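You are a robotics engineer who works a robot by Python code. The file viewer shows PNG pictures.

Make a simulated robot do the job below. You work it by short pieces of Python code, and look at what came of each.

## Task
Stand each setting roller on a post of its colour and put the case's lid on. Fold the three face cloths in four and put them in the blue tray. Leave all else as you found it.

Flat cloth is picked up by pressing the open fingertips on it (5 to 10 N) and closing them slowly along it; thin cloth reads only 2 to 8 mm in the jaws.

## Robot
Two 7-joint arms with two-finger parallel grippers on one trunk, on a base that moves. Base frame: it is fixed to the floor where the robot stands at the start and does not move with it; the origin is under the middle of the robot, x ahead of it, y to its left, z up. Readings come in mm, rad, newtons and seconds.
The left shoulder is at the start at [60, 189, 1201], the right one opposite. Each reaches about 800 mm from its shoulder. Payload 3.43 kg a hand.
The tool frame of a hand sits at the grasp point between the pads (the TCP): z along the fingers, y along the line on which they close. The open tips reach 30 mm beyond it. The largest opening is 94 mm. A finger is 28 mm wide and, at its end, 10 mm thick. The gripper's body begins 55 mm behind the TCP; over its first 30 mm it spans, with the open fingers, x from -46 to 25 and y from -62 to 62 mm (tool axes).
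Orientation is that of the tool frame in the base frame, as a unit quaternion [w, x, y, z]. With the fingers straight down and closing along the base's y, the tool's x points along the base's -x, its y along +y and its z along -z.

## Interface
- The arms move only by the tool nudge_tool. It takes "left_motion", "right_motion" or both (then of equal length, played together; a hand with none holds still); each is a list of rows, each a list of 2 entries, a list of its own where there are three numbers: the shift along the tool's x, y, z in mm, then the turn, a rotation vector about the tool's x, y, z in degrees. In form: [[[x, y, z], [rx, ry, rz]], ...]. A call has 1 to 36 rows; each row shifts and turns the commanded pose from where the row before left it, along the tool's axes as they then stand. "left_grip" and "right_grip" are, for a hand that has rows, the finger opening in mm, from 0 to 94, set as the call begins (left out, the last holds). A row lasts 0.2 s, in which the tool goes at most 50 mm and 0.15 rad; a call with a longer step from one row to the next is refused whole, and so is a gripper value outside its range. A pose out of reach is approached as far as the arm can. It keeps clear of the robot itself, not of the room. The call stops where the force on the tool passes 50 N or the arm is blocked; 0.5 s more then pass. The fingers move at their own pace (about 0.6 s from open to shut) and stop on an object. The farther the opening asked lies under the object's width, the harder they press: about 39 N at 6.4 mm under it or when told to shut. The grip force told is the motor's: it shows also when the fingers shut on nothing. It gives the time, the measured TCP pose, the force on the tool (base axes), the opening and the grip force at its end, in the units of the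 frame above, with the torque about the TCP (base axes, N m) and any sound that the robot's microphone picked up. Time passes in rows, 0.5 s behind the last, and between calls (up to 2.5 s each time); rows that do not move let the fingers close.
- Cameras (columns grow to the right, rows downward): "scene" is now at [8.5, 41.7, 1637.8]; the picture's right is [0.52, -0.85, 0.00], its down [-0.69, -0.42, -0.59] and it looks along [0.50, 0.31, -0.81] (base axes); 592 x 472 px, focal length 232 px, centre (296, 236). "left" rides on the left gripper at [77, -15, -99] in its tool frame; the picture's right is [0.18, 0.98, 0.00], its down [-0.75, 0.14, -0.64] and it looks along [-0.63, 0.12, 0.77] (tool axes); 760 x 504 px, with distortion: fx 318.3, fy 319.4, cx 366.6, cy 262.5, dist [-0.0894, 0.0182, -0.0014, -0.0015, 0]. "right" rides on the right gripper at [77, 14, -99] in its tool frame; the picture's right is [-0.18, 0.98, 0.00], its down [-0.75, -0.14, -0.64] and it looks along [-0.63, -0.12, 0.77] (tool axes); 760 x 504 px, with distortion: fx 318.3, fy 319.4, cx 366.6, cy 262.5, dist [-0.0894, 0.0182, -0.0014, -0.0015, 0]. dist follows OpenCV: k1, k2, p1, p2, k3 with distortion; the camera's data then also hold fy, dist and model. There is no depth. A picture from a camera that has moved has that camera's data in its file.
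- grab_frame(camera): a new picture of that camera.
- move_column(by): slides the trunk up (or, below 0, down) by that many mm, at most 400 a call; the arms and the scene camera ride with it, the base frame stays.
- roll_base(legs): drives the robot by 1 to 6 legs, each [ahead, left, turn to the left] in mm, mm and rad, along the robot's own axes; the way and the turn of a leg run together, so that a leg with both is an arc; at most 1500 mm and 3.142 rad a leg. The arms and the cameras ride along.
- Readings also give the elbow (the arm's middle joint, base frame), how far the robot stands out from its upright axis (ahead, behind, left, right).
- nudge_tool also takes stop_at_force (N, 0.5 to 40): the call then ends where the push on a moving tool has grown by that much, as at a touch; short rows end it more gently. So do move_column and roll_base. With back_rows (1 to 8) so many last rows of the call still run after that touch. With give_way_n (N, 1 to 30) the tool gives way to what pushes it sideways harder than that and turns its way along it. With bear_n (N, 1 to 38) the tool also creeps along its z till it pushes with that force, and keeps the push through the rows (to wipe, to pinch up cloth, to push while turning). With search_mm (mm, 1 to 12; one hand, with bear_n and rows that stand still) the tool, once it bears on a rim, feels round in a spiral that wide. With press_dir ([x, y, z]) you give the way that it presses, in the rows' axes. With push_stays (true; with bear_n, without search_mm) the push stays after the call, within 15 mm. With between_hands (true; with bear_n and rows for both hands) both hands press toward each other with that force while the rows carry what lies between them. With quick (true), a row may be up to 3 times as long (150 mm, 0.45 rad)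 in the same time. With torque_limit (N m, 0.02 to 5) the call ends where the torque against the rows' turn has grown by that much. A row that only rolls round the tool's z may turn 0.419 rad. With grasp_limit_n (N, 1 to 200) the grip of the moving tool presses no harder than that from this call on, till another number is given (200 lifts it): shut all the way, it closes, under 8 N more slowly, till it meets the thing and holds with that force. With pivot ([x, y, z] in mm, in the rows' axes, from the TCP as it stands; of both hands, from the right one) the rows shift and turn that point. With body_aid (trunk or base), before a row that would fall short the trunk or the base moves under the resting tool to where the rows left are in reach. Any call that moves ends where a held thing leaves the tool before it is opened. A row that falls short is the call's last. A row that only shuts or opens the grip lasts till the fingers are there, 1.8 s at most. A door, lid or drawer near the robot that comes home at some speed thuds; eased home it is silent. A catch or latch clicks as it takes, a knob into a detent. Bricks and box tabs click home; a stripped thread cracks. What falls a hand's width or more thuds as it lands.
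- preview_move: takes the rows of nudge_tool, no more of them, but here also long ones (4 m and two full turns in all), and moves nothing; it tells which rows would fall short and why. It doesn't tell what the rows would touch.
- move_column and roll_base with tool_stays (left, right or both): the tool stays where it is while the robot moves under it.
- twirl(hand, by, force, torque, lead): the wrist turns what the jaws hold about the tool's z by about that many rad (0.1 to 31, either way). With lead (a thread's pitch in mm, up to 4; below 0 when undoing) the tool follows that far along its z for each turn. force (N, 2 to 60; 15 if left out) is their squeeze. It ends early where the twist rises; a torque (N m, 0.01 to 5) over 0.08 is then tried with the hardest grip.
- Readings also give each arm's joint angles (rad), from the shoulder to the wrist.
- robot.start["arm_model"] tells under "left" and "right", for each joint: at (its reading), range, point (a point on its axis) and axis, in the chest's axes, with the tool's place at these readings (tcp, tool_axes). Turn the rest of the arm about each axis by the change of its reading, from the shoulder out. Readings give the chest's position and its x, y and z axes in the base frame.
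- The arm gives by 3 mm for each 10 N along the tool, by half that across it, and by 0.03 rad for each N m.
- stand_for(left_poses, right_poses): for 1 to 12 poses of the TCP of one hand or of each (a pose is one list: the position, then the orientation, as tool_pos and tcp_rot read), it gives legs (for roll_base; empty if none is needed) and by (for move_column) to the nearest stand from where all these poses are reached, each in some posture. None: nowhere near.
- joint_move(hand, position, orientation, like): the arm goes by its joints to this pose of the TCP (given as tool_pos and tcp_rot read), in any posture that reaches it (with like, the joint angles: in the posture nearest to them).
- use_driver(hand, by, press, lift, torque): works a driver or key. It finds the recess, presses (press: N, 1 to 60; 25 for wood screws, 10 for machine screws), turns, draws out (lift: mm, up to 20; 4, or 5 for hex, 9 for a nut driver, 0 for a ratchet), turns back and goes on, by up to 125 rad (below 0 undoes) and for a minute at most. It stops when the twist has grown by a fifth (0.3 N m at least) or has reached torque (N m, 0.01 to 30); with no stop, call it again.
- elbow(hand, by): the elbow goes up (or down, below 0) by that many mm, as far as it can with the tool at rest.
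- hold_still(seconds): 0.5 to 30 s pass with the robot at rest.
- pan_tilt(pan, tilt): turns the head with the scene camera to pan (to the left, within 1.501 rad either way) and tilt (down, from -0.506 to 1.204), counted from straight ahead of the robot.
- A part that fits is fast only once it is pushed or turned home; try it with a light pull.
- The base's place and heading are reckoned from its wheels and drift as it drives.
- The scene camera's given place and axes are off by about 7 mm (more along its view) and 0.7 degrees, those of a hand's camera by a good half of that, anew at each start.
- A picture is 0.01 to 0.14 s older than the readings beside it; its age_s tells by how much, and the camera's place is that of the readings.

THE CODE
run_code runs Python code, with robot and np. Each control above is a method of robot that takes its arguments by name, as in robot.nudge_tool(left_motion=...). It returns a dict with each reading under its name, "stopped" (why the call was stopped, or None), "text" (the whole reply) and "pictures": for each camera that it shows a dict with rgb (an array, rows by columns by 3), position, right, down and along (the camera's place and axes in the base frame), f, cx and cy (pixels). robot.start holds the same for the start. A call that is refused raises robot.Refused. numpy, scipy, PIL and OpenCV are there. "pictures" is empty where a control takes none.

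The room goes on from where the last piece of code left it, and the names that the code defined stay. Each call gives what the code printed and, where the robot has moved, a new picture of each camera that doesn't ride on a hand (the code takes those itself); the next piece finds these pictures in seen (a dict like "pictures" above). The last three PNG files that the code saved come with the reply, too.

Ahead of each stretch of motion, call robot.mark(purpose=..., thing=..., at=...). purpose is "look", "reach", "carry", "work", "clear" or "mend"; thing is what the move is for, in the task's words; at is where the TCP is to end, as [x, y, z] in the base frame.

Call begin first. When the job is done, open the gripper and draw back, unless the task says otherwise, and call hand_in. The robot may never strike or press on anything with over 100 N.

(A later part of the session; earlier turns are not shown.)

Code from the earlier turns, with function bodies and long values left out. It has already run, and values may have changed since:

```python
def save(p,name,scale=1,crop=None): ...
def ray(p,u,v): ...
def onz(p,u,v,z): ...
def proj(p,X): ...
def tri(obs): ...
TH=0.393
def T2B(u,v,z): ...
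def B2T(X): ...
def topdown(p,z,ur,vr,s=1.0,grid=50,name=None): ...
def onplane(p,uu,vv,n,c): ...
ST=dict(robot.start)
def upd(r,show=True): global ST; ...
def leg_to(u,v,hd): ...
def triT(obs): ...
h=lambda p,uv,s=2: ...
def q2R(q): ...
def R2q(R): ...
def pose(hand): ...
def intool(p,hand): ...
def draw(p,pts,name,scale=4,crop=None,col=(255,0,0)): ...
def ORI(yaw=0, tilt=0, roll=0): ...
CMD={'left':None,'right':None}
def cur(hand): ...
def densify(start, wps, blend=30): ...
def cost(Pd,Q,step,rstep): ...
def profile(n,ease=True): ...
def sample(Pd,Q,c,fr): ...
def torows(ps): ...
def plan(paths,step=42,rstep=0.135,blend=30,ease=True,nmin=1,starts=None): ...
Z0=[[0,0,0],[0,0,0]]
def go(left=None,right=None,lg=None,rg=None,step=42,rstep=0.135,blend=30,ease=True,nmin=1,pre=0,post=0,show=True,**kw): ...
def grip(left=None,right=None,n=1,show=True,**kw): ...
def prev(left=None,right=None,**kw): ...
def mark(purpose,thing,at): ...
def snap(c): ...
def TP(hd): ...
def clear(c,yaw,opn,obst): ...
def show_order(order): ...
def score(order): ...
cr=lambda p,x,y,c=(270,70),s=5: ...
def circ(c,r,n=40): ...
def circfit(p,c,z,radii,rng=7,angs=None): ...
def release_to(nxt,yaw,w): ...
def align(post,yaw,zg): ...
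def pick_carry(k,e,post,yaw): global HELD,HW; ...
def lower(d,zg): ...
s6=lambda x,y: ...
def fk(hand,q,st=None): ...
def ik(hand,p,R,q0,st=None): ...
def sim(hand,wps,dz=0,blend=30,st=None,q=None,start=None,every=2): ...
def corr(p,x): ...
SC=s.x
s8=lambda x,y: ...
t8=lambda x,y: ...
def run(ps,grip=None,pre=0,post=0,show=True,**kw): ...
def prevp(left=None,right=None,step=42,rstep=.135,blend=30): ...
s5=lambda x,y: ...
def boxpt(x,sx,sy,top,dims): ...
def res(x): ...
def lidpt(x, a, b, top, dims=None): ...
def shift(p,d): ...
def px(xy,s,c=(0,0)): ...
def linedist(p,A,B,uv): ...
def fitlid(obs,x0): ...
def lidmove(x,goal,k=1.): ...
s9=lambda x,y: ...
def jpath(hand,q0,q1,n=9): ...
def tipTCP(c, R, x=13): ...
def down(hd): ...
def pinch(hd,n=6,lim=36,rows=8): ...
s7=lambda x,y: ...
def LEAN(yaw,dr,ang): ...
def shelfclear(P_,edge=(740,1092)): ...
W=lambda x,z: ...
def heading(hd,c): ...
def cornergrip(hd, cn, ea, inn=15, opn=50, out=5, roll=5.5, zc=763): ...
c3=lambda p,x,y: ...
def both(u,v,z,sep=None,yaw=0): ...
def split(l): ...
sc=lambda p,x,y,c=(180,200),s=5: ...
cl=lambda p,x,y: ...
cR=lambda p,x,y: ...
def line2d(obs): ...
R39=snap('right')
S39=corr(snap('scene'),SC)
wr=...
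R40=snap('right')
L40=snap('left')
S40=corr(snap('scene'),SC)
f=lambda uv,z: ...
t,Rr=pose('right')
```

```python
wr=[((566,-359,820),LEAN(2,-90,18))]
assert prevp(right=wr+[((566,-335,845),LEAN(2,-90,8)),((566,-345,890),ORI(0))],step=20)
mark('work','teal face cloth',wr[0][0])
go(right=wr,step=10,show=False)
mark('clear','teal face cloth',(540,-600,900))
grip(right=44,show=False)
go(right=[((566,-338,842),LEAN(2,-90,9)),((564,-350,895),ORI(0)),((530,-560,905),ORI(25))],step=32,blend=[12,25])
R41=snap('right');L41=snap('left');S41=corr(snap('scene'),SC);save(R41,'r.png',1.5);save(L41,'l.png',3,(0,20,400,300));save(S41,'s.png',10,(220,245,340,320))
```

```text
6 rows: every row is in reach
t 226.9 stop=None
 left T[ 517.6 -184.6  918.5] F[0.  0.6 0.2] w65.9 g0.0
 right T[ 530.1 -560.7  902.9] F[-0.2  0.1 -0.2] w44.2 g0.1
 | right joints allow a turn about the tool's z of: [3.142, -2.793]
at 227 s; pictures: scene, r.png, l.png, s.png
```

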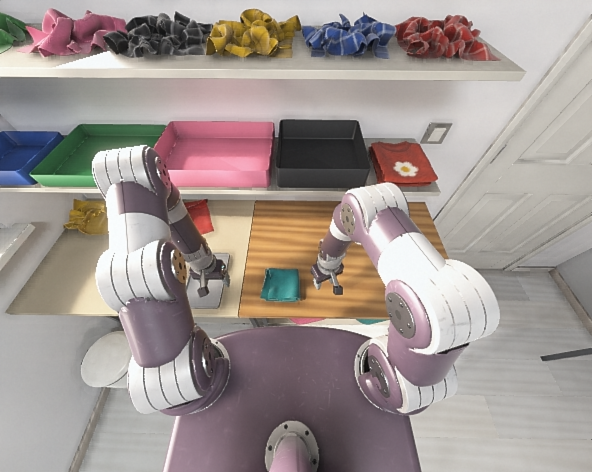

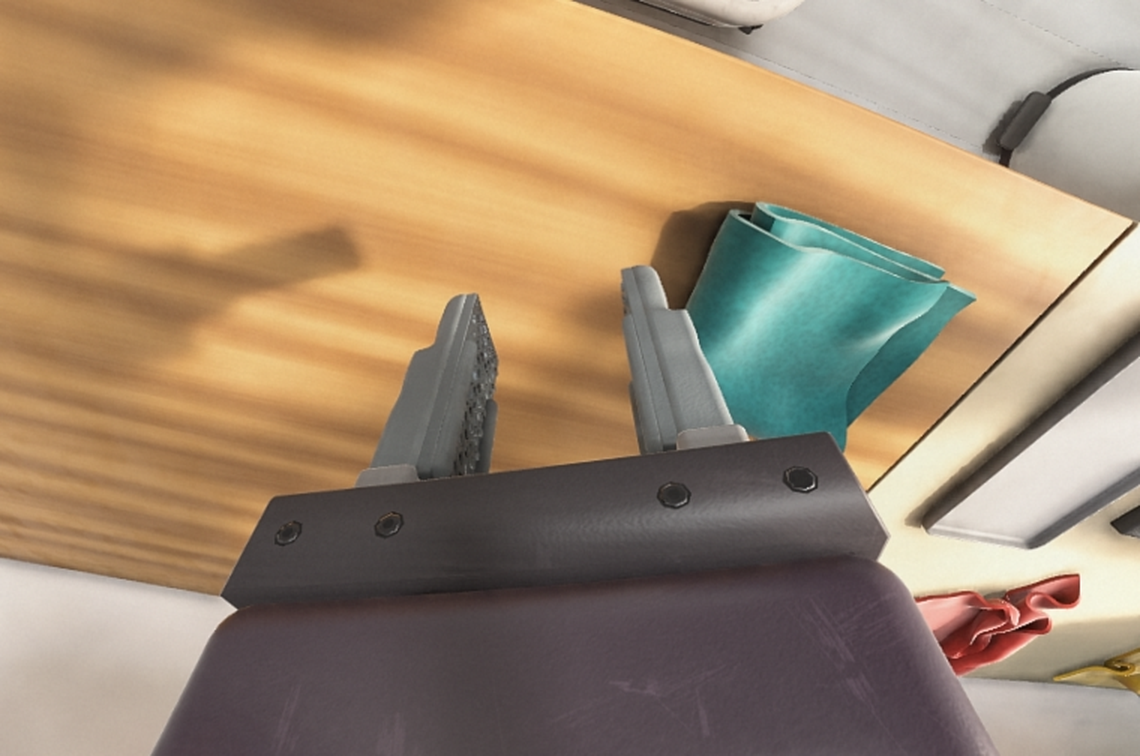

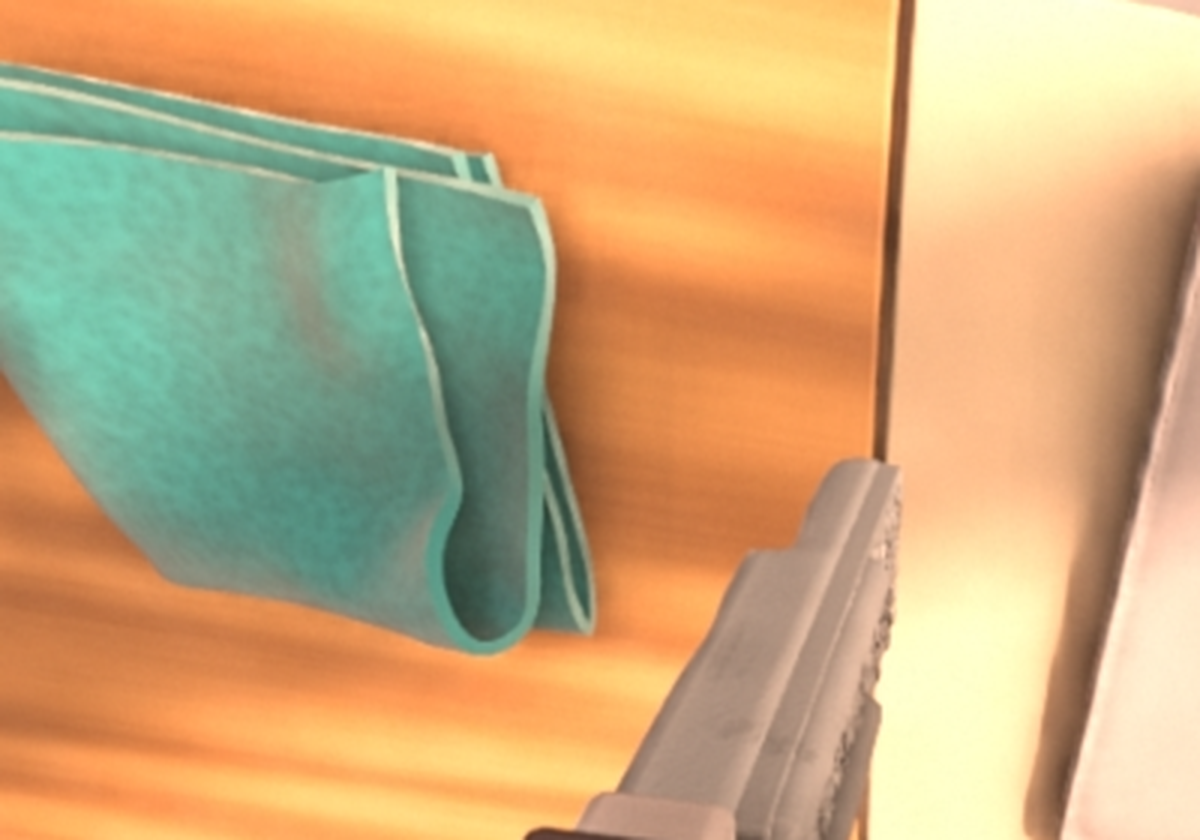

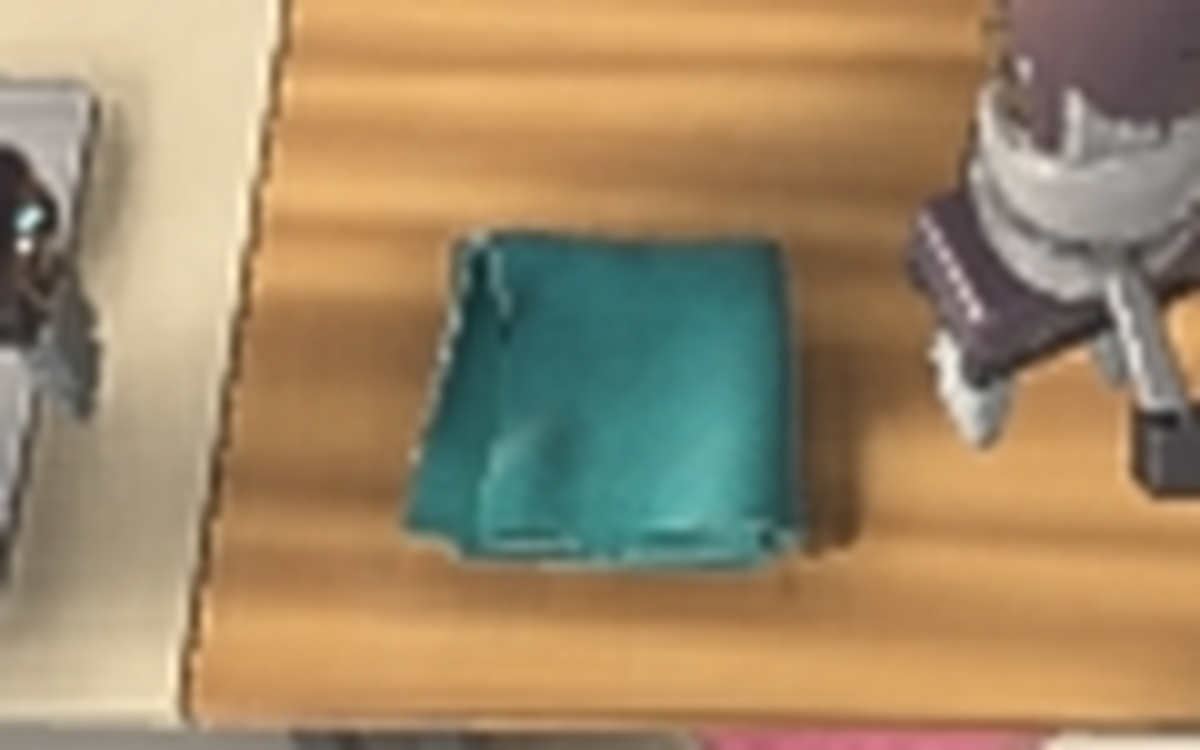

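```python
fl=lambda x,y,z:B2T(onz(L41,(x+.5)/3-.5,20+(y+.5)/3-.5,z))
print('bottom',fl(492,157,760),fl(548,400,760),fl(595,620,762))
print('third',triT([(L41,538/3,20+202/3),h(R41,(976,297),1.5)]),fl(545,340,772),fl(533,480,776))
print('top',triT([(L41,390/3,20+170/3),h(R41,(948,283),1.5)]),fl(430,350,782),fl(455,490,785))
topdown(S41,772,(470,670),(-510,-290),4,50,'m.png')
st=dict(ST)
q=sim('left',[((560,-300,870),ORI(0)),((570,-348,800),LEAN(0,-90,12)),((570,-355,800),LEAN(0,-90,22)),((560,-370,900),LEAN(0,-90,10)),((540,-360,1000),ORI(0))],every=3)
print('tray')
st['chest position']=T2B(255,15,1340)
st['chest axes']=ST['chest axes']
q0,e=ik('left',T2B(624,112,1120),ORI(0),q,st)
sim('left',[((640,300,1260),LEAN(45,20,15)),((700,480,1315),LEAN(90,0,55)),((900,500,1305),LEAN(90,0,65)),((905,500,1255),LEAN(90,0,60)),((860,500,1215),LEAN(90,0,45)),((815,500,1195),LEAN(90,0,30))],st=st,q=q0,start=(T2B(624,112,1120),ORI(0)),every=3);
```

```text
bottom [ 502.1 -340.4  760. ] [ 563.6 -335.5  760. ] [ 636.2 -331.1  762. ]
third (array([ 507. , -320.9,  778.6]), [0.7, 0.7]) [ 541.5 -327.5  772. ] [ 580.5 -335.2  776. ]
top (array([ 503.2, -350.8,  785. ]), [0.7, 0.7]) [ 544.6 -352.7  782. ] [ 582.  -352.7  785. ]
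[ 517.6 -184.6  918.5] err 0 q [ 28  82  17 216  15   0 -42] elb [ 488.  -193.4 1394.3] wr [ 518.9 -184.4 1123.5] shelf 172
[ 550.1 -273.1  881.3] err 0 q [ -2  91  25 198  29   0 -27] elb [ 515.4 -272.5 1356.7] wr [ 550.4 -273.  1086.3] shelf 133
[ 569.8 -347.3  801.5] err 0 q [-10  80 104 112  97  28 -85] elb [ 487.7 -292.8 1261.1] wr [ 569.9 -301.  1001.2] shelf 136
[ 562.5 -366.2  875.2] err 0 q [-16  57  97 140  92  28 -74] elb [ 473.1 -305.8 1332.2] wr [ 562.5 -320.  1074.9] shelf 130
[ 543.1 -361.6  984.5] err 0 q [-28  41  54 190   9  29  19] elb [ 434.5 -325.1 1437.6] wr [ 543.2 -355.9 1189.4] shelf 149
[ 540. -360. 1000.] err 0 q [-29  36  52 192   0  33  29] elb [ 423.6 -325.  1449.1] wr [ 540.1 -359.9 1205. ] shelf 152
tray
[ 624.  112. 1120.] err 0 q [-29  35  51 193   0  35  28] elb [ 502.7  147.4 1566.7] wr [ 624.1  112.  1325. ] shelf 71
[ 630.4  187.4 1176.2] err 0 q [ -6  15  48 206  -5  36  42] elb [ 456.8  194.2 1606.3] wr [ 608.6  185.  1380. ] shelf 73
[ 638.   276.2 1242.3] err 0 q [ 21   0  39 209  -5  44  52] elb [ 403.  222. 1633.] wr [ 593.3  262.5 1441.9] shelf 100
[ 656.7  350.  1275.3] err 0 q [ 51  -6  45 198  51  43   4] elb [ 385.7  243.9 1632.3] wr [ 570.4  348.7 1461.3] shelf 114
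[ 678.3  414.8 1295.1] err 0 q [ 75  -8  64 178 108  55 -37] elb [ 387.3  272.2 1614.8] wr [ 546.9  422.2 1452.3] shelf 118
[ 723.3  482.  1313.7] err 0 q [ 86   6  72 153 149  68 -49] elb [ 409.   314.  1587.1] wr [ 554.1  482.8 1429.5] shelf 105
[ 843.8  494.4 1307.8] err 0 q [ 69  41  63 118 163  60 -44] elb [ 480.2  342.2 1537.5] wr [ 662.4  494.4 1403.4] shelf 76
[ 886.6  500.  1238.6] err 0 q [ 63  73  43 104 138  51 -19] elb [ 527.8  359.2 1490.7] wr [ 721.   500.  1359.6] shelf 15
[ 823.9  500.  1199. ] err 0 q [ 64  76  25 122  69  53  39] elb [ 524.2  359.9 1510. ] wr [ 712.3  500.1 1370.9] shelf -9
[ 815.  500. 1195.] err 0 q [ 64  77  23 123  60  56  47] elb [ 524.2  359.8 1511.3] wr [ 712.5  500.1 1372.5] shelf -12
at 227 s; pictures: m.png
```

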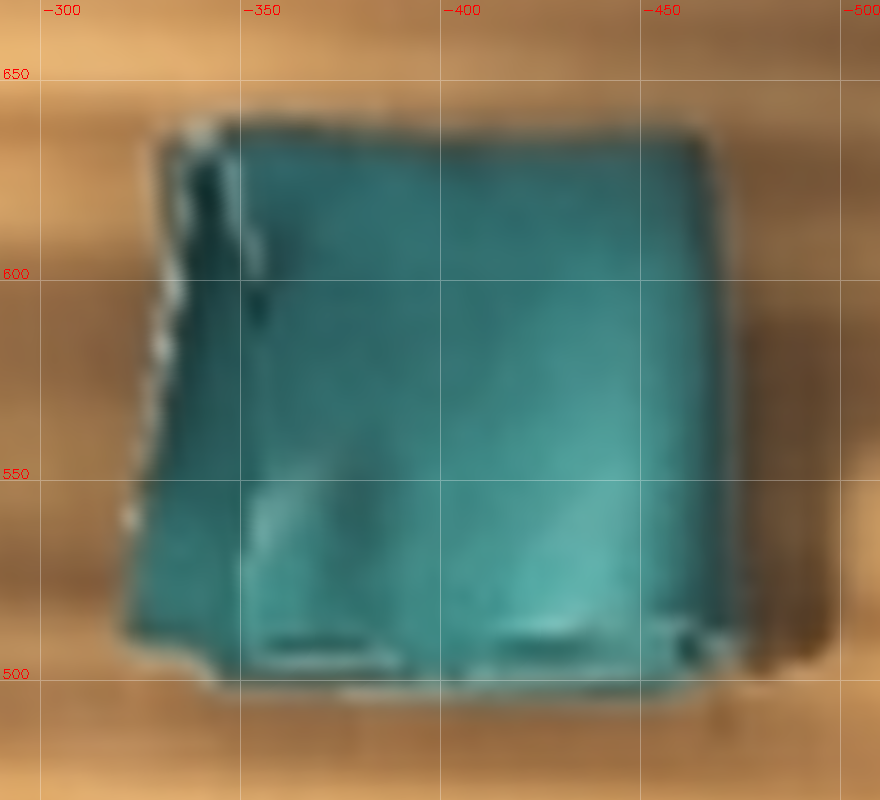

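```python
Rg=LEAN(0,-90,12.5);g=tipTCP((565,-358,767),Rg,0);print(g)
wp=[((552,-290,880),ORI(0)),(g+[0,3,45],LEAN(0,-90,8)),(g+[0,0,18],Rg)]
assert prevp(left=wp+[(g,Rg)])
mark('reach','teal face cloth',g)
go(left=wp,lg=70,step=32,blend=18,show=False)
r=go(left=[(g-[0,0,8],Rg)],step=4,stop_at_force=4,ease=False);print(ST['left_joint angles'])
L42=snap('left');save(L42,'l.png',3,(180,30,580,330))
t,Rr=pose('left');tc=B2T(t+Rr@[0,0,30]);print('tips',tc,'outer',B2T(t+Rr@[0,35,30]),'inner',B2T(t+Rr@[0,-35,30]))
```

```text
[ 565.  -351.5  796.3]
7 rows: every row is in reach
t 231.2 stop=stopped in row 6 (left hand): the force on the tool changed by as much as was asked; the commanded pose now lies on the row's line, as far along as the tool got
 left T[ 565.4 -351.   798.4] F[0.5 0.4 1. ] w70.0 g0.6
 right T[ 530.3 -560.7  902.8] F[0.1 0.2 0. ] w44.2 g0.0
 | left joints allow a turn about the tool's z of: [2.618, -4.887] | stopped in row 6 (left hand): the force on the tool changed by as much as was asked; the commanded pose now lies on the row's line, as far along as the tool got
[-0.122, 0.756, 1.15, 1.031, 0.899, 0.278, -0.757]
tips [ 565.4 -357.5  769.1] outer [ 565.4 -323.3  761.5] inner [ 565.4 -391.7  776.7]
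at 231 s; pictures: scene, l.png
```

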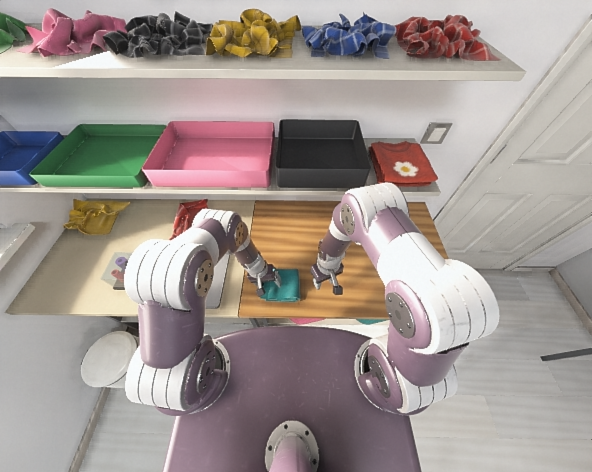

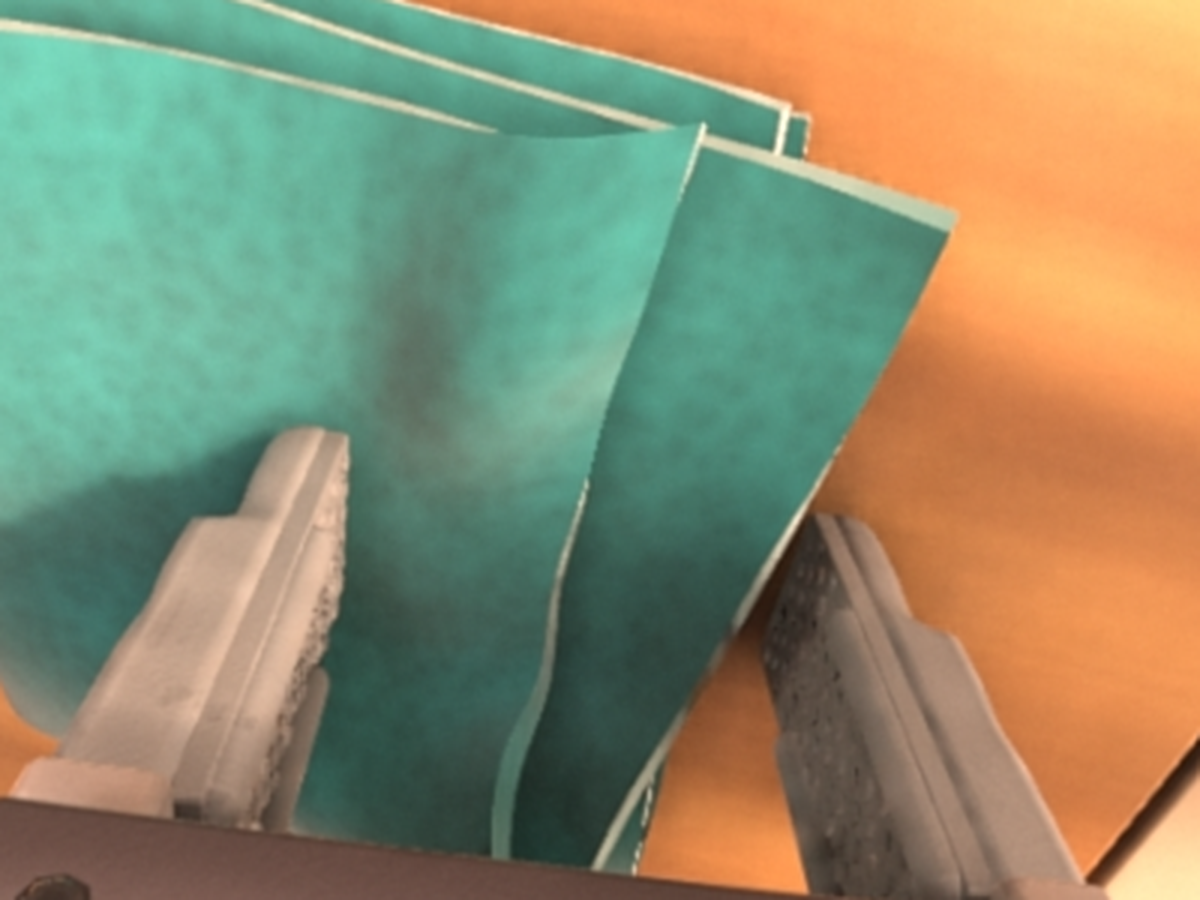

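```python
R1_=LEAN(0,-90,20);g1=tipTCP((565.4,-366,769.3),R1_,0)
r=go(left=[(g1,R1_)],lg=40,nmin=4,ease=False,bear_n=6,press_dir=down('left'),grasp_limit_n=36)
t,Rr=pose('left');w=ST['left_gripper_width']/2;print('outer',B2T(t+Rr@[0,w,30]),'inner',B2T(t+Rr@[0,-w,30]))
L43=snap('left');save(L43,'l.png',3,(180,30,580,330));R43=snap('right');save(R43,'r.png',4,(420,110,700,310))
```

```text
t 232.3 stop=None
 left T[ 565.2 -354.4  797.7] F[-2.4  3.7  6. ] w40.2 g1.0
 right T[ 530.3 -560.   903. ] F[-0.1  0.   0. ] w44.2 g0.1
 | left joints allow a turn about the tool's z of: [2.269, -4.712]
outer [ 565.1 -345.5  762.7] inner [ 565.1 -383.4  776.2]
at 232 s; pictures: scene, l.png, r.png
```

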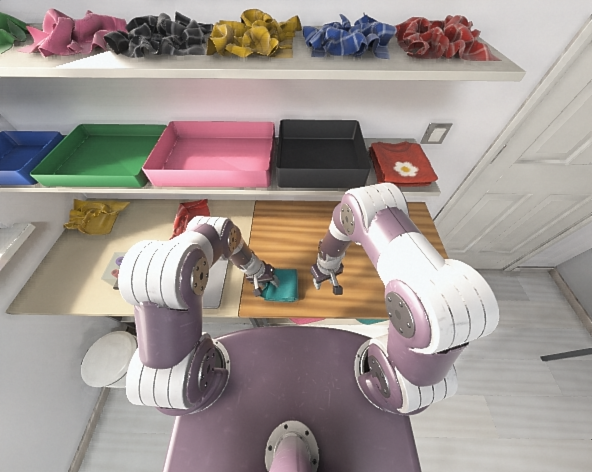

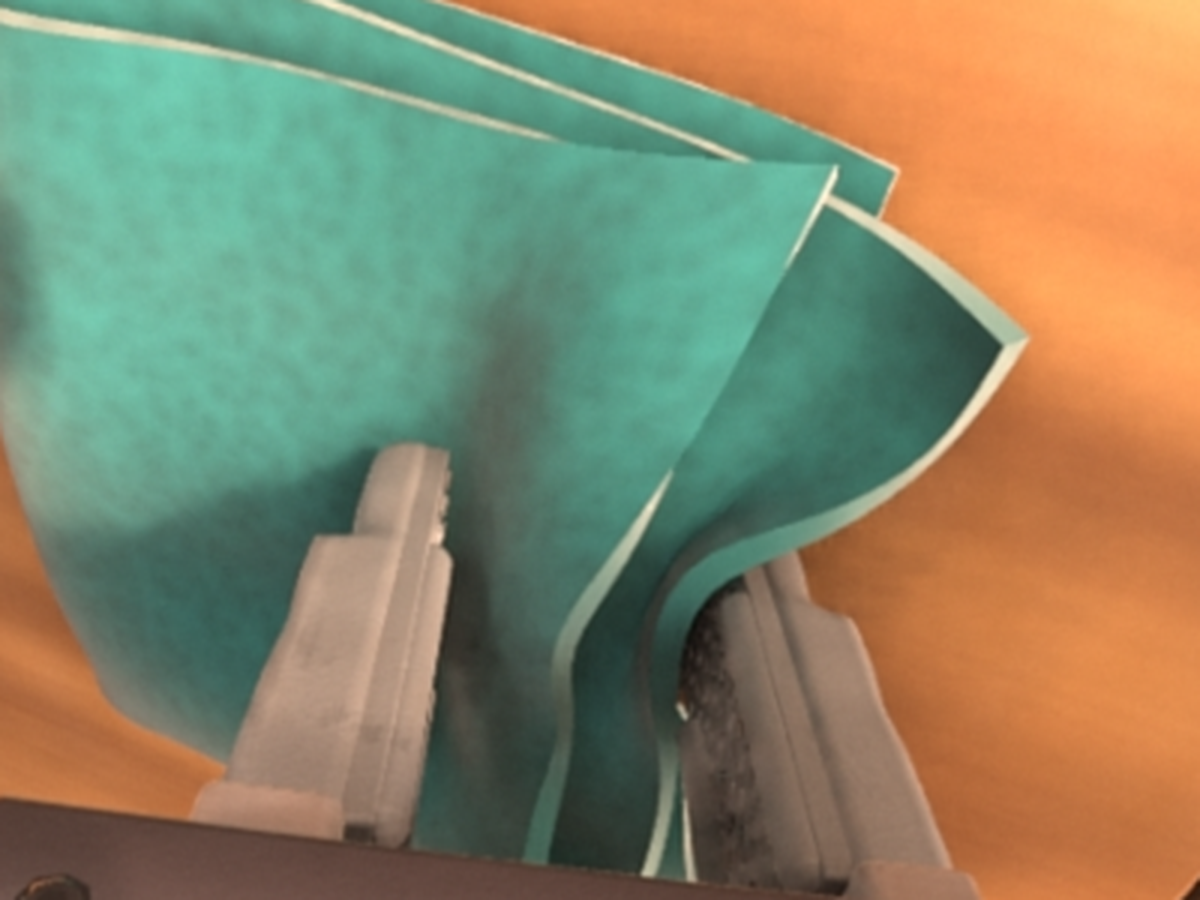

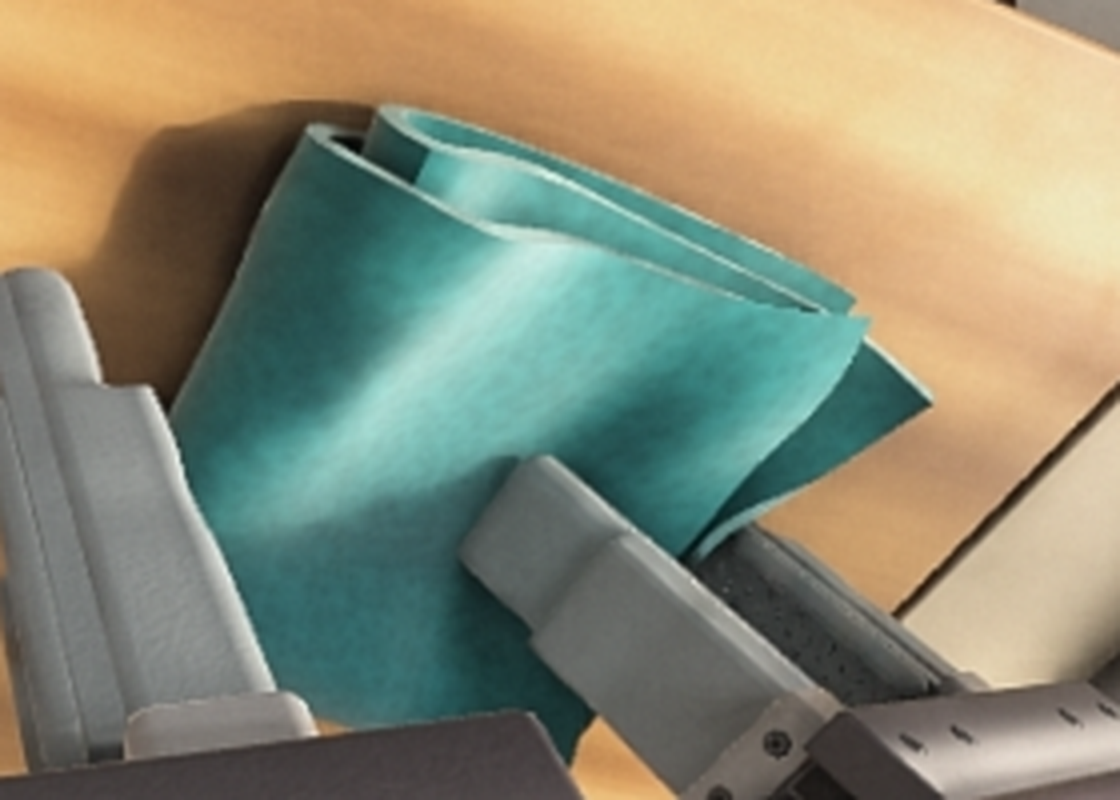

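```python
r=upd(robot.nudge_tool(left_motion=[Z0]*4,left_grip=0,bear_n=5,press_dir=down('left'),grasp_limit_n=200));CMD['left']=None
L44=snap('left');save(L44,'l0.png',3,(180,30,580,330))
t=TP('left')
mark('carry','teal face cloth',(563,-385,870))
go(left=[((t[0],t[1]-4,825),None),((t[0],t[1]-28,868),LEAN(0,-90,14))],step=18,blend=15)
L45=snap('left');save(L45,'l.png',3,(180,30,580,330));R45=snap('right');save(R45,'r.png',4,(420,110,700,310))
```

```text
t 233.9 stop=None
 left T[ 566.4 -355.5  797.9] F[ 0.2 -0.7  5.7] w15.1 g35.7
 right T[ 530.2 -560.9  902.7] F[-0.1 -0.1  0. ] w44.2 g0.1
 | left joints allow a turn about the tool's z of: [2.269, -4.712]
t 235.6 stop=None
 left T[ 565.4 -385.2  866.5] F[0.4 0.2 0.1] w14.2 g32.9
 right T[ 530.4 -560.9  902.7] F[-0.1 -0.1 -0.1] w44.2 g0.0
 | left joints allow a turn about the tool's z of: [2.793, -4.538]
at 236 s; pictures: scene, l0.png, l.png, r.png
```

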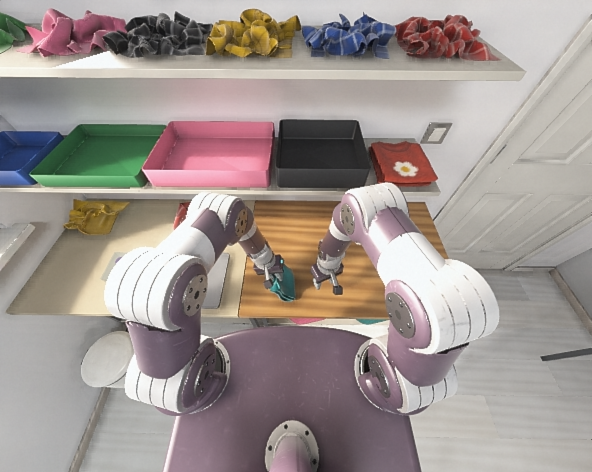

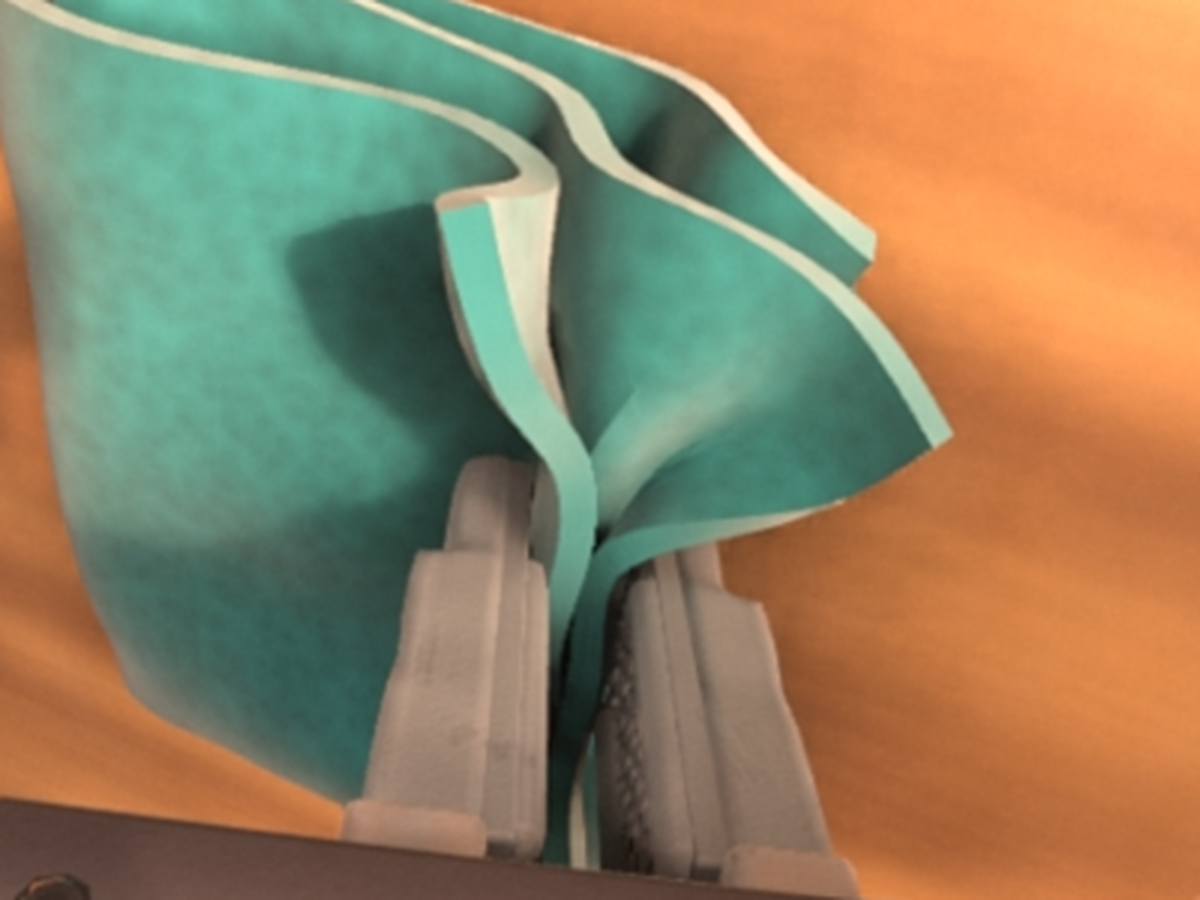

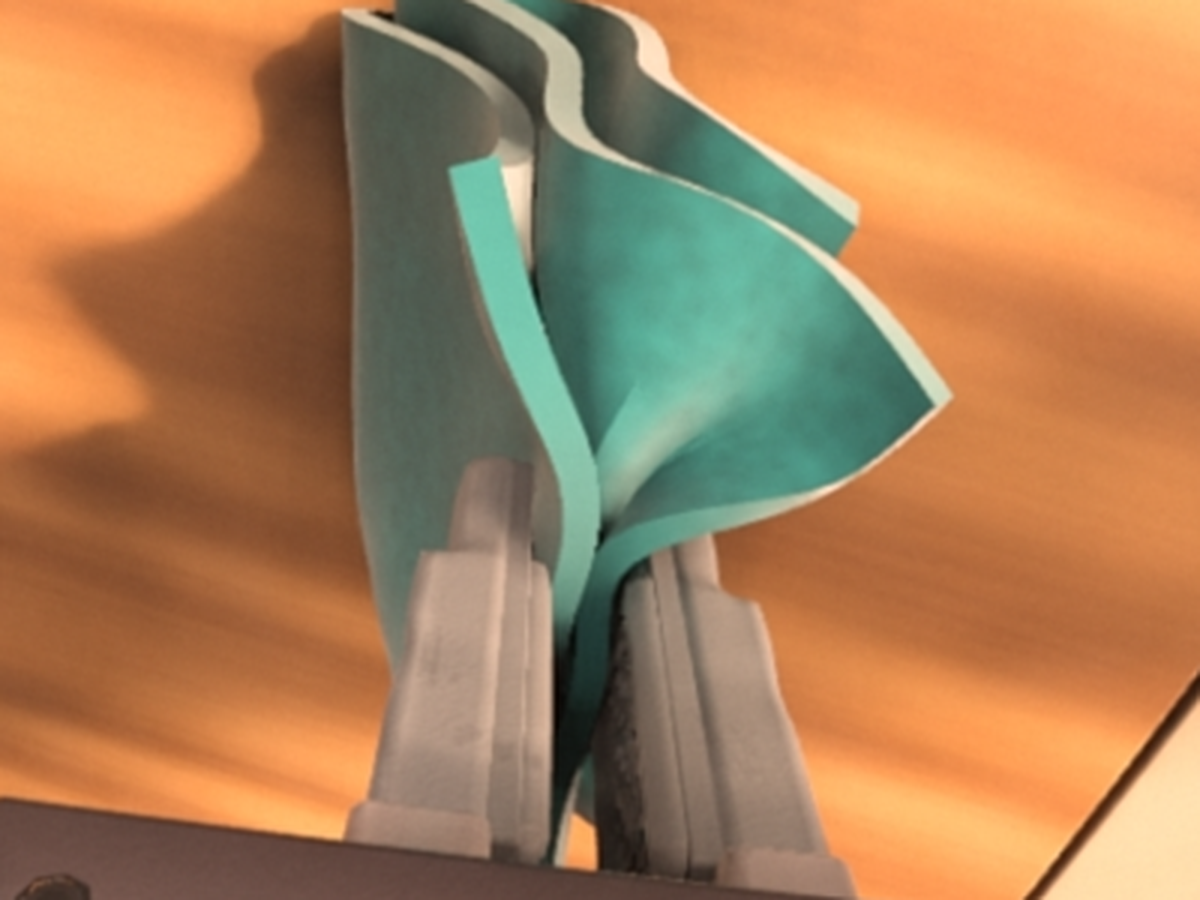

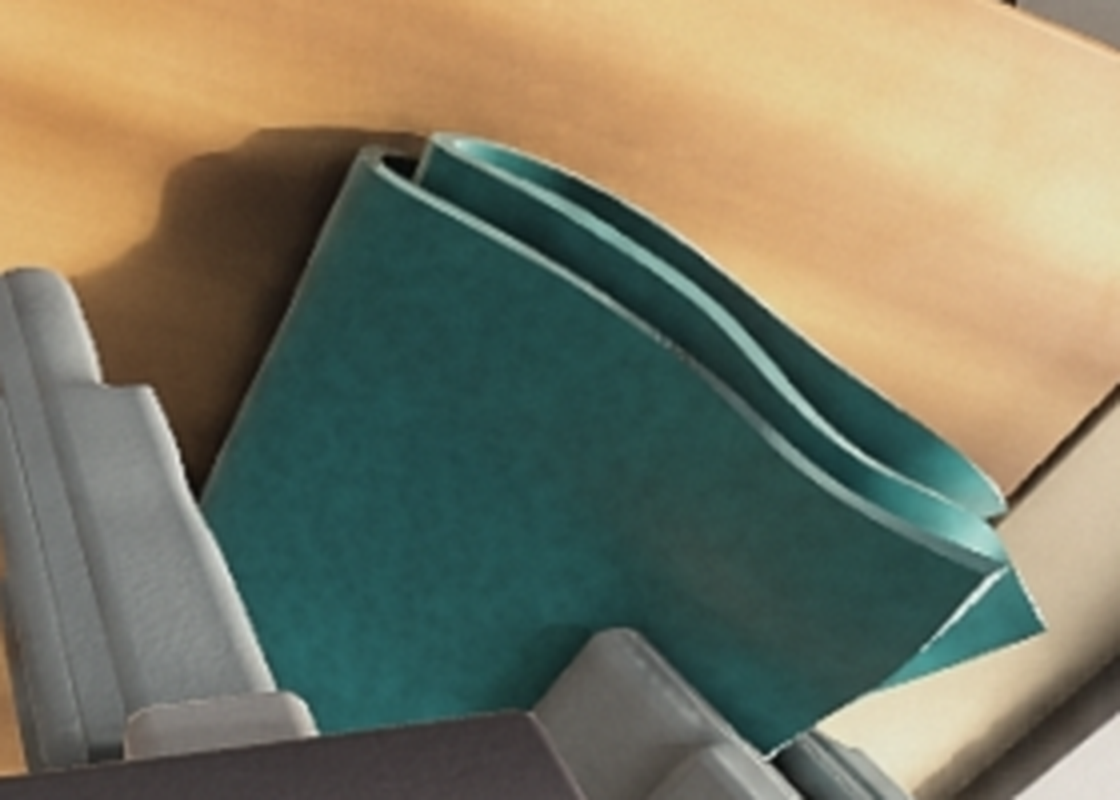

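```python
p=corr(snap('scene'),SC); save(p,'s.png',2)
pl=snap('left'); save(pl,'l.png',1)
print(TP('left'),TP('right'))
print({k:ST[k] for k in ST if k not in ('pictures','text')})
```

```text
[ 565.4 -385.2  866.5] [ 530.4 -560.9  902.7]
{'stopped': None, 't': 235.6, 'left_tool_pos': [669.8, -139.3, 866.5], 'left_tcp_rot': [0.025, -0.194, 0.974, -0.114], 'left_wrist_force': [0.4, 0.2, 0.1], 'left_moment': [-0.12, 0.01, -0.02], 'left_gripper_width': 14.2, 'left_grip_force': 32.9, 'left_joint angles': [-0.213, 0.529, 1.108, 1.243, 0.841, 0.307, -0.602], 'left_elbow': [547.0, -115.1, 1319.0], 'right_tool_pos': [704.8, -315.0, 902.7], 'right_tcp_rot': [-0.001, -0.404, 0.915, -0.002], 'right_wrist_force': [-0.1, -0.1, -0.1], 'right_moment': [-0.01, -0.02, 0.0], 'right_gripper_width': 44.2, 'right_grip_force': 0.0, 'right_joint angles': [-0.272, 0.335, 1.096, 1.48, -0.012, 0.23, -0.15], 'right_elbow': [628.1, -373.9, 1363.9], 'trunk travel left (down, up)': [-799.0, 191.0], 'robot x, y, heading': [327.8, -355.5, 0.396], 'stands out': [450.0, 260.0, 270.0, 270.0], 'chest position': [334.1, -354.6, 1226.8], 'chest axes': [[0.9232, 0.3843, -0.0016], [-0.3843, 0.9232, 0.0001], [0.0015, 0.0005, 1.0]], 'head pan, tilt': [-0.002, 0.949], 'arm_model': {'left': {'at': [0.21869, 0.33423, 0.52587, 2.10277, 0.00209, 0.1857, -0.21398], 'range': [[-2.25147, 2.25147], [-0.31416, 2.70526], [-0.45379, 1.65806], [0.03491, 2.56563], [-2.86234, 2.86234], [-2.00713, 0.95993], [-3.00197, 3.00197]], 'point': [[58.7, 188.1, -99.4], [58.6, 188.0, 0.6], [109.3, 199.2, 150.6], [248.7, 230.1, 228.1], [297.2, 240.9, 149.2], [329.3, 248.2, -31.8], [328.9, 248.1, -101.8]], 'axis': [[-0.0012, -0.0007, 1.0], [-0.217, 0.9762, 0.0004], [-0.217, 0.9762, 0.0004], [-0.217, 0.9762, 0.0004], [-0.1747, -0.0393, 0.9838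], [-0.219, 0.9757, 0.0001], [0.0056, 0.0012, 1.0]], 'slides': [False, False, False, False, False, False, False], 'tcp': [328.1, 247.9, -236.8], 'tool_axes': [[-1.0, -0.0068, 0.0056], [-0.0068, 1.0, -0.0012], [-0.0056, -0.0012, -1.0]]}, 'right': {'at': [-0.60999, 0.344, 0.42953, 2.19318, -0.00524, 0.17052, 0.60668], 'range': [[-2.25147, 2.25147], [-0.31416, 2.70526], [-0.45379, 1.65806], [0.03491, 2.56563], [-2.86234, 2.86234], [-2.00713, 0.95993], [-3.00197, 3.00197]], 'point': [[58.7, -189.6, -99.7], [58.6, -189.7, 0.3], [102.3, -159.1, 149.9], [213.5, -81.4, 239.4], [253.9, -53.2, 160.3], [280.3, -34.7, -20.8], [280.7, -34.5, -90.8]], 'axis': [[0.0012, 0.0007, -1.0], [-0.5729, 0.8196, -0.0001], [-0.5729, 0.8196, -0.0001], [-0.5729, 0.8196, -0.0001], [0.1437, 0.1003, -0.9845], [-0.5771, 0.8167, -0.001], [0.0052, 0.0025, -1.0]], 'slides': [False, False, False, False, False, False, False], 'tcp': [281.4, -34.2, -225.8], 'tool_axes': [[-0.9999, -0.0086, -0.0052], [-0.0086, 1.0, 0.0024], [0.0052, 0.0025, -1.0]]}}, "left joints allow a turn about the tool's z of": [2.793, -4.538], "right joints allow a turn about the tool's z of": [3.142, -2.793], 'left_mean force': [0.01, -0.58, 5.82], 'right_mean force': [-0.05, -0.03, -0.06], 'stopped in row 10 (right hand)': "the force on the tool changed by as much as was asked; the commanded pose now lies on the row's line, as far along as the tool got", 'stopped in row 8 (right hand)': "the force on the tool changed by as much as was asked; the commanded pose now lies on the row's line, as far along as the tool got", 'right hand out of reach, approached as far as the arm can': 'row 1', 'stopped in row 11 (right hand)': "the force on the tool changed by as much as was asked; the commanded pose now lies on the row's line, as far along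 as the tool got", 'stopped in row 5 (right hand)': "the force on the tool changed by as much as was asked; the commanded pose now lies on the row's line, as far along as the tool got", 'stopped in row 6 (left hand)': "the force on the tool changed by as much as was asked; the commanded pose now lies on the row's line, as far along as the tool got"}
at 236 s; pictures: s.png, l.png
```

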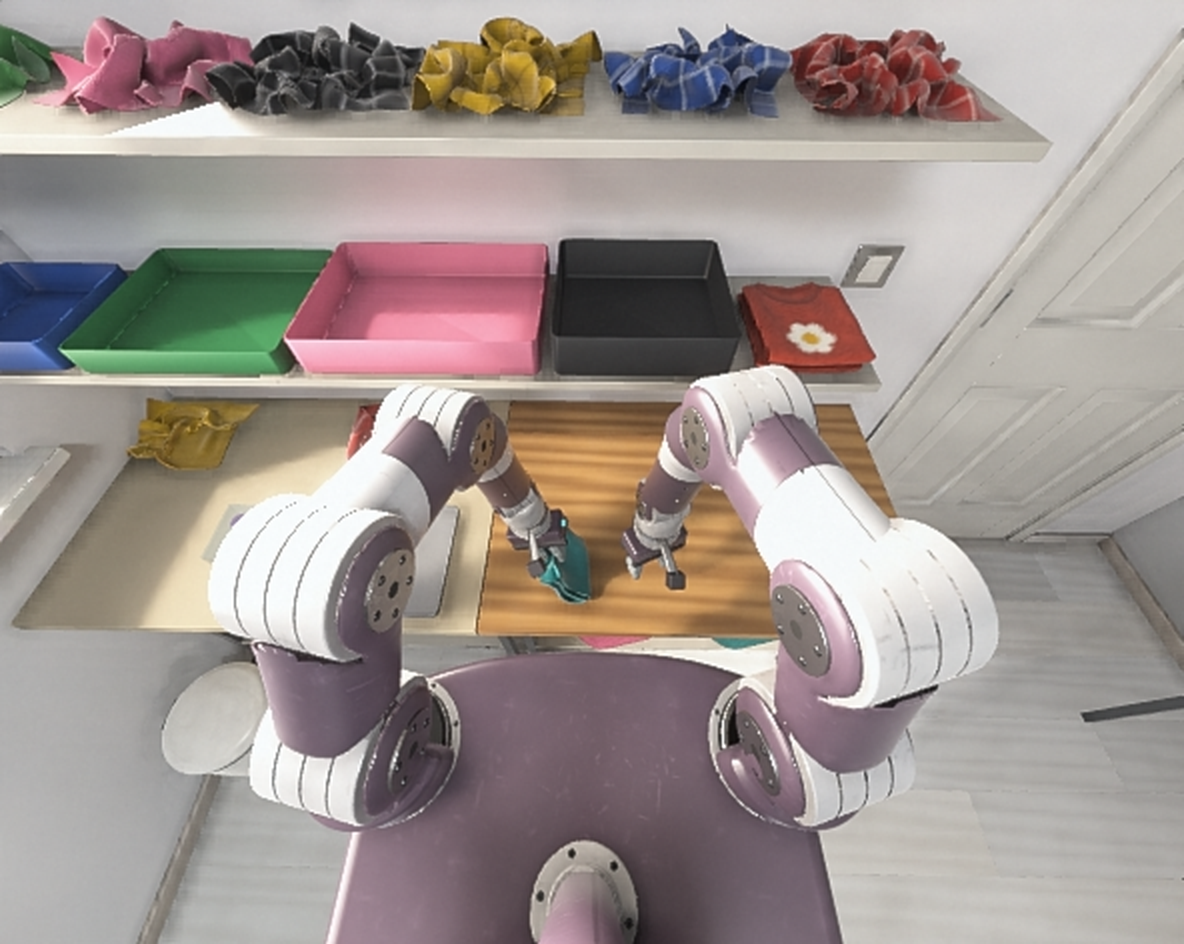

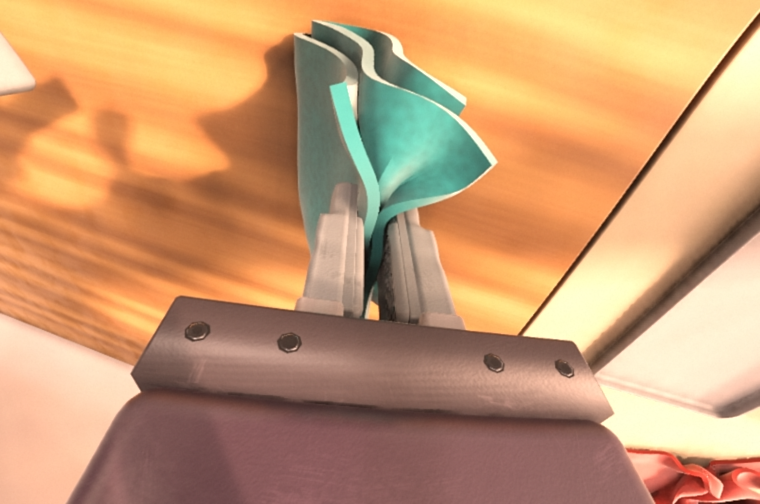

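```python
mark('carry','teal face cloth',(565,-385,982))
r=upd(robot.move_column(by=115)); CMD['left']=CMD['right']=None
p=corr(snap('scene'),SC); save(p,'s.png',5,(220,200,380,330))
pl=snap('left'); save(pl,'l.png',1)
pr=snap('right'); save(pr,'r.png',1)
print(TP('left'),TP('right'),ST['chest position'])
```

```text
t 237.6 stop=None
 left T[ 566.4 -384.8  980.6] F[ 0.2  0.5 -0.3] w14.2 g32.5
 right T[ 530.7 -560.6 1016.9] F[-0.1 -0.3  0. ] w44.2 g0.2
[ 566.4 -384.8  980.6] [ 530.7 -560.6 1016.9] [334.9, -354.2, 1340.2]
at 238 s; pictures: scene, s.png, l.png, r.png
```

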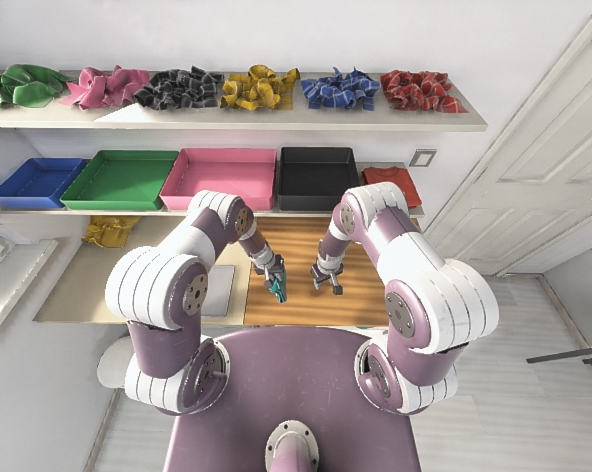

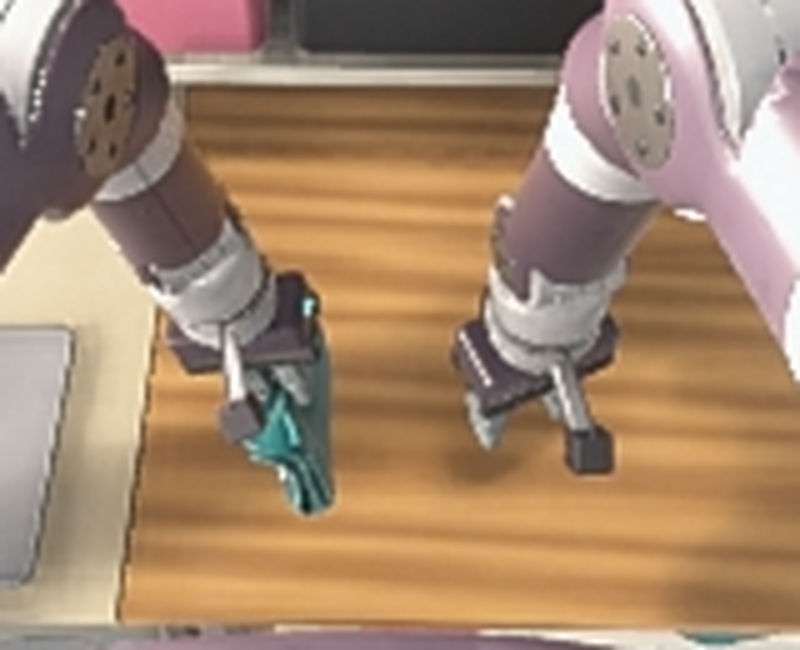

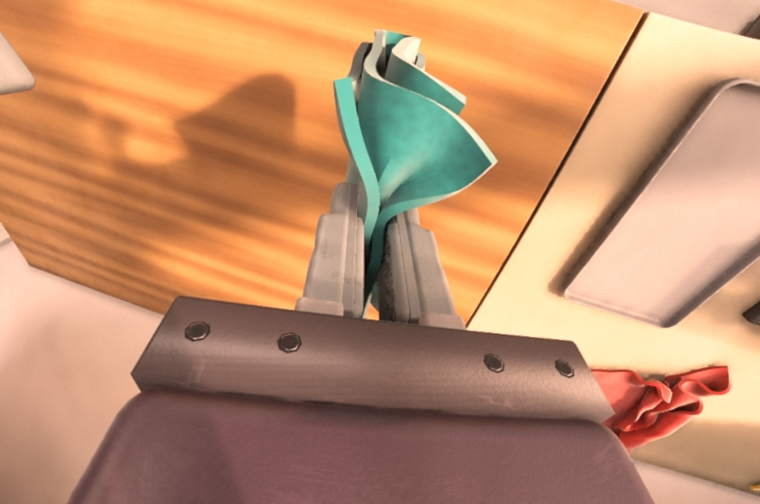

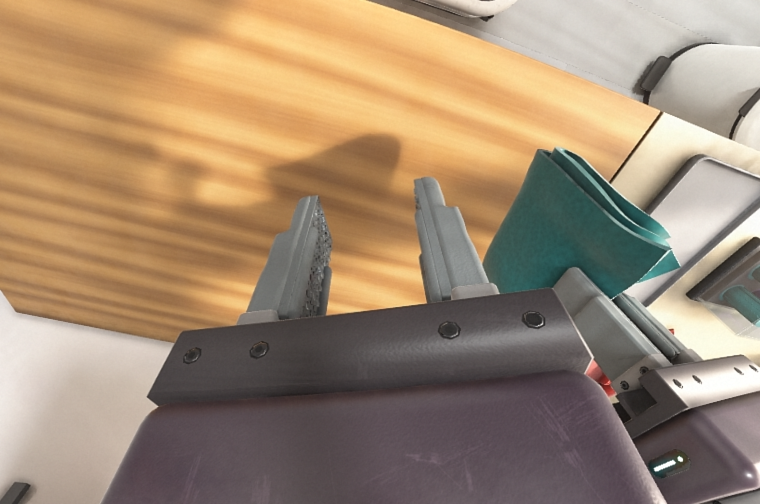

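```python
W=[((560,-340,1100),LEAN(15,-90,7)),((556,-173,1260),LEAN(45,20,15))]
if prevp(left=W):
    mark('carry','teal face cloth',(640,300,1260))
    go(left=W)
    r=upd(robot.roll_base(legs=[leg_to(255,15,TH)])); CMD['left']=CMD['right']=None
    print(B2T([*ST['robot x, y, heading'][:2],0]),ST['robot x, y, heading'])
    p=corr(snap('scene'),SC); save(p,'s.png',2)
    pl=snap('left'); save(pl,'l.png',1)
```

```text
10 rows: every row is in reach
t 240.3 stop=None
 left T[ 556.  -173.1 1260.5] F[-0.1  0.2 -0.5] w13.8 g30.6
 right T[ 530.7 -560.1 1017.6] F[0. 0. 0.] w44.2 g0.1
 | left joints allow a turn about the tool's z of: [3.491, -2.443]
t 243.7 stop=None
 left T[ 642.9  293.2 1260.2] F[ 0.   0.5 -0.4] w13.7 g31.0
 right T[ 618.7  -94.3 1017.5] F[-0.1  0.1  0.2] w44.2 g0.0
[257.8   3.6   0. ] [236.8, 102.1, 0.398]
at 244 s; pictures: scene, s.png, l.png
```

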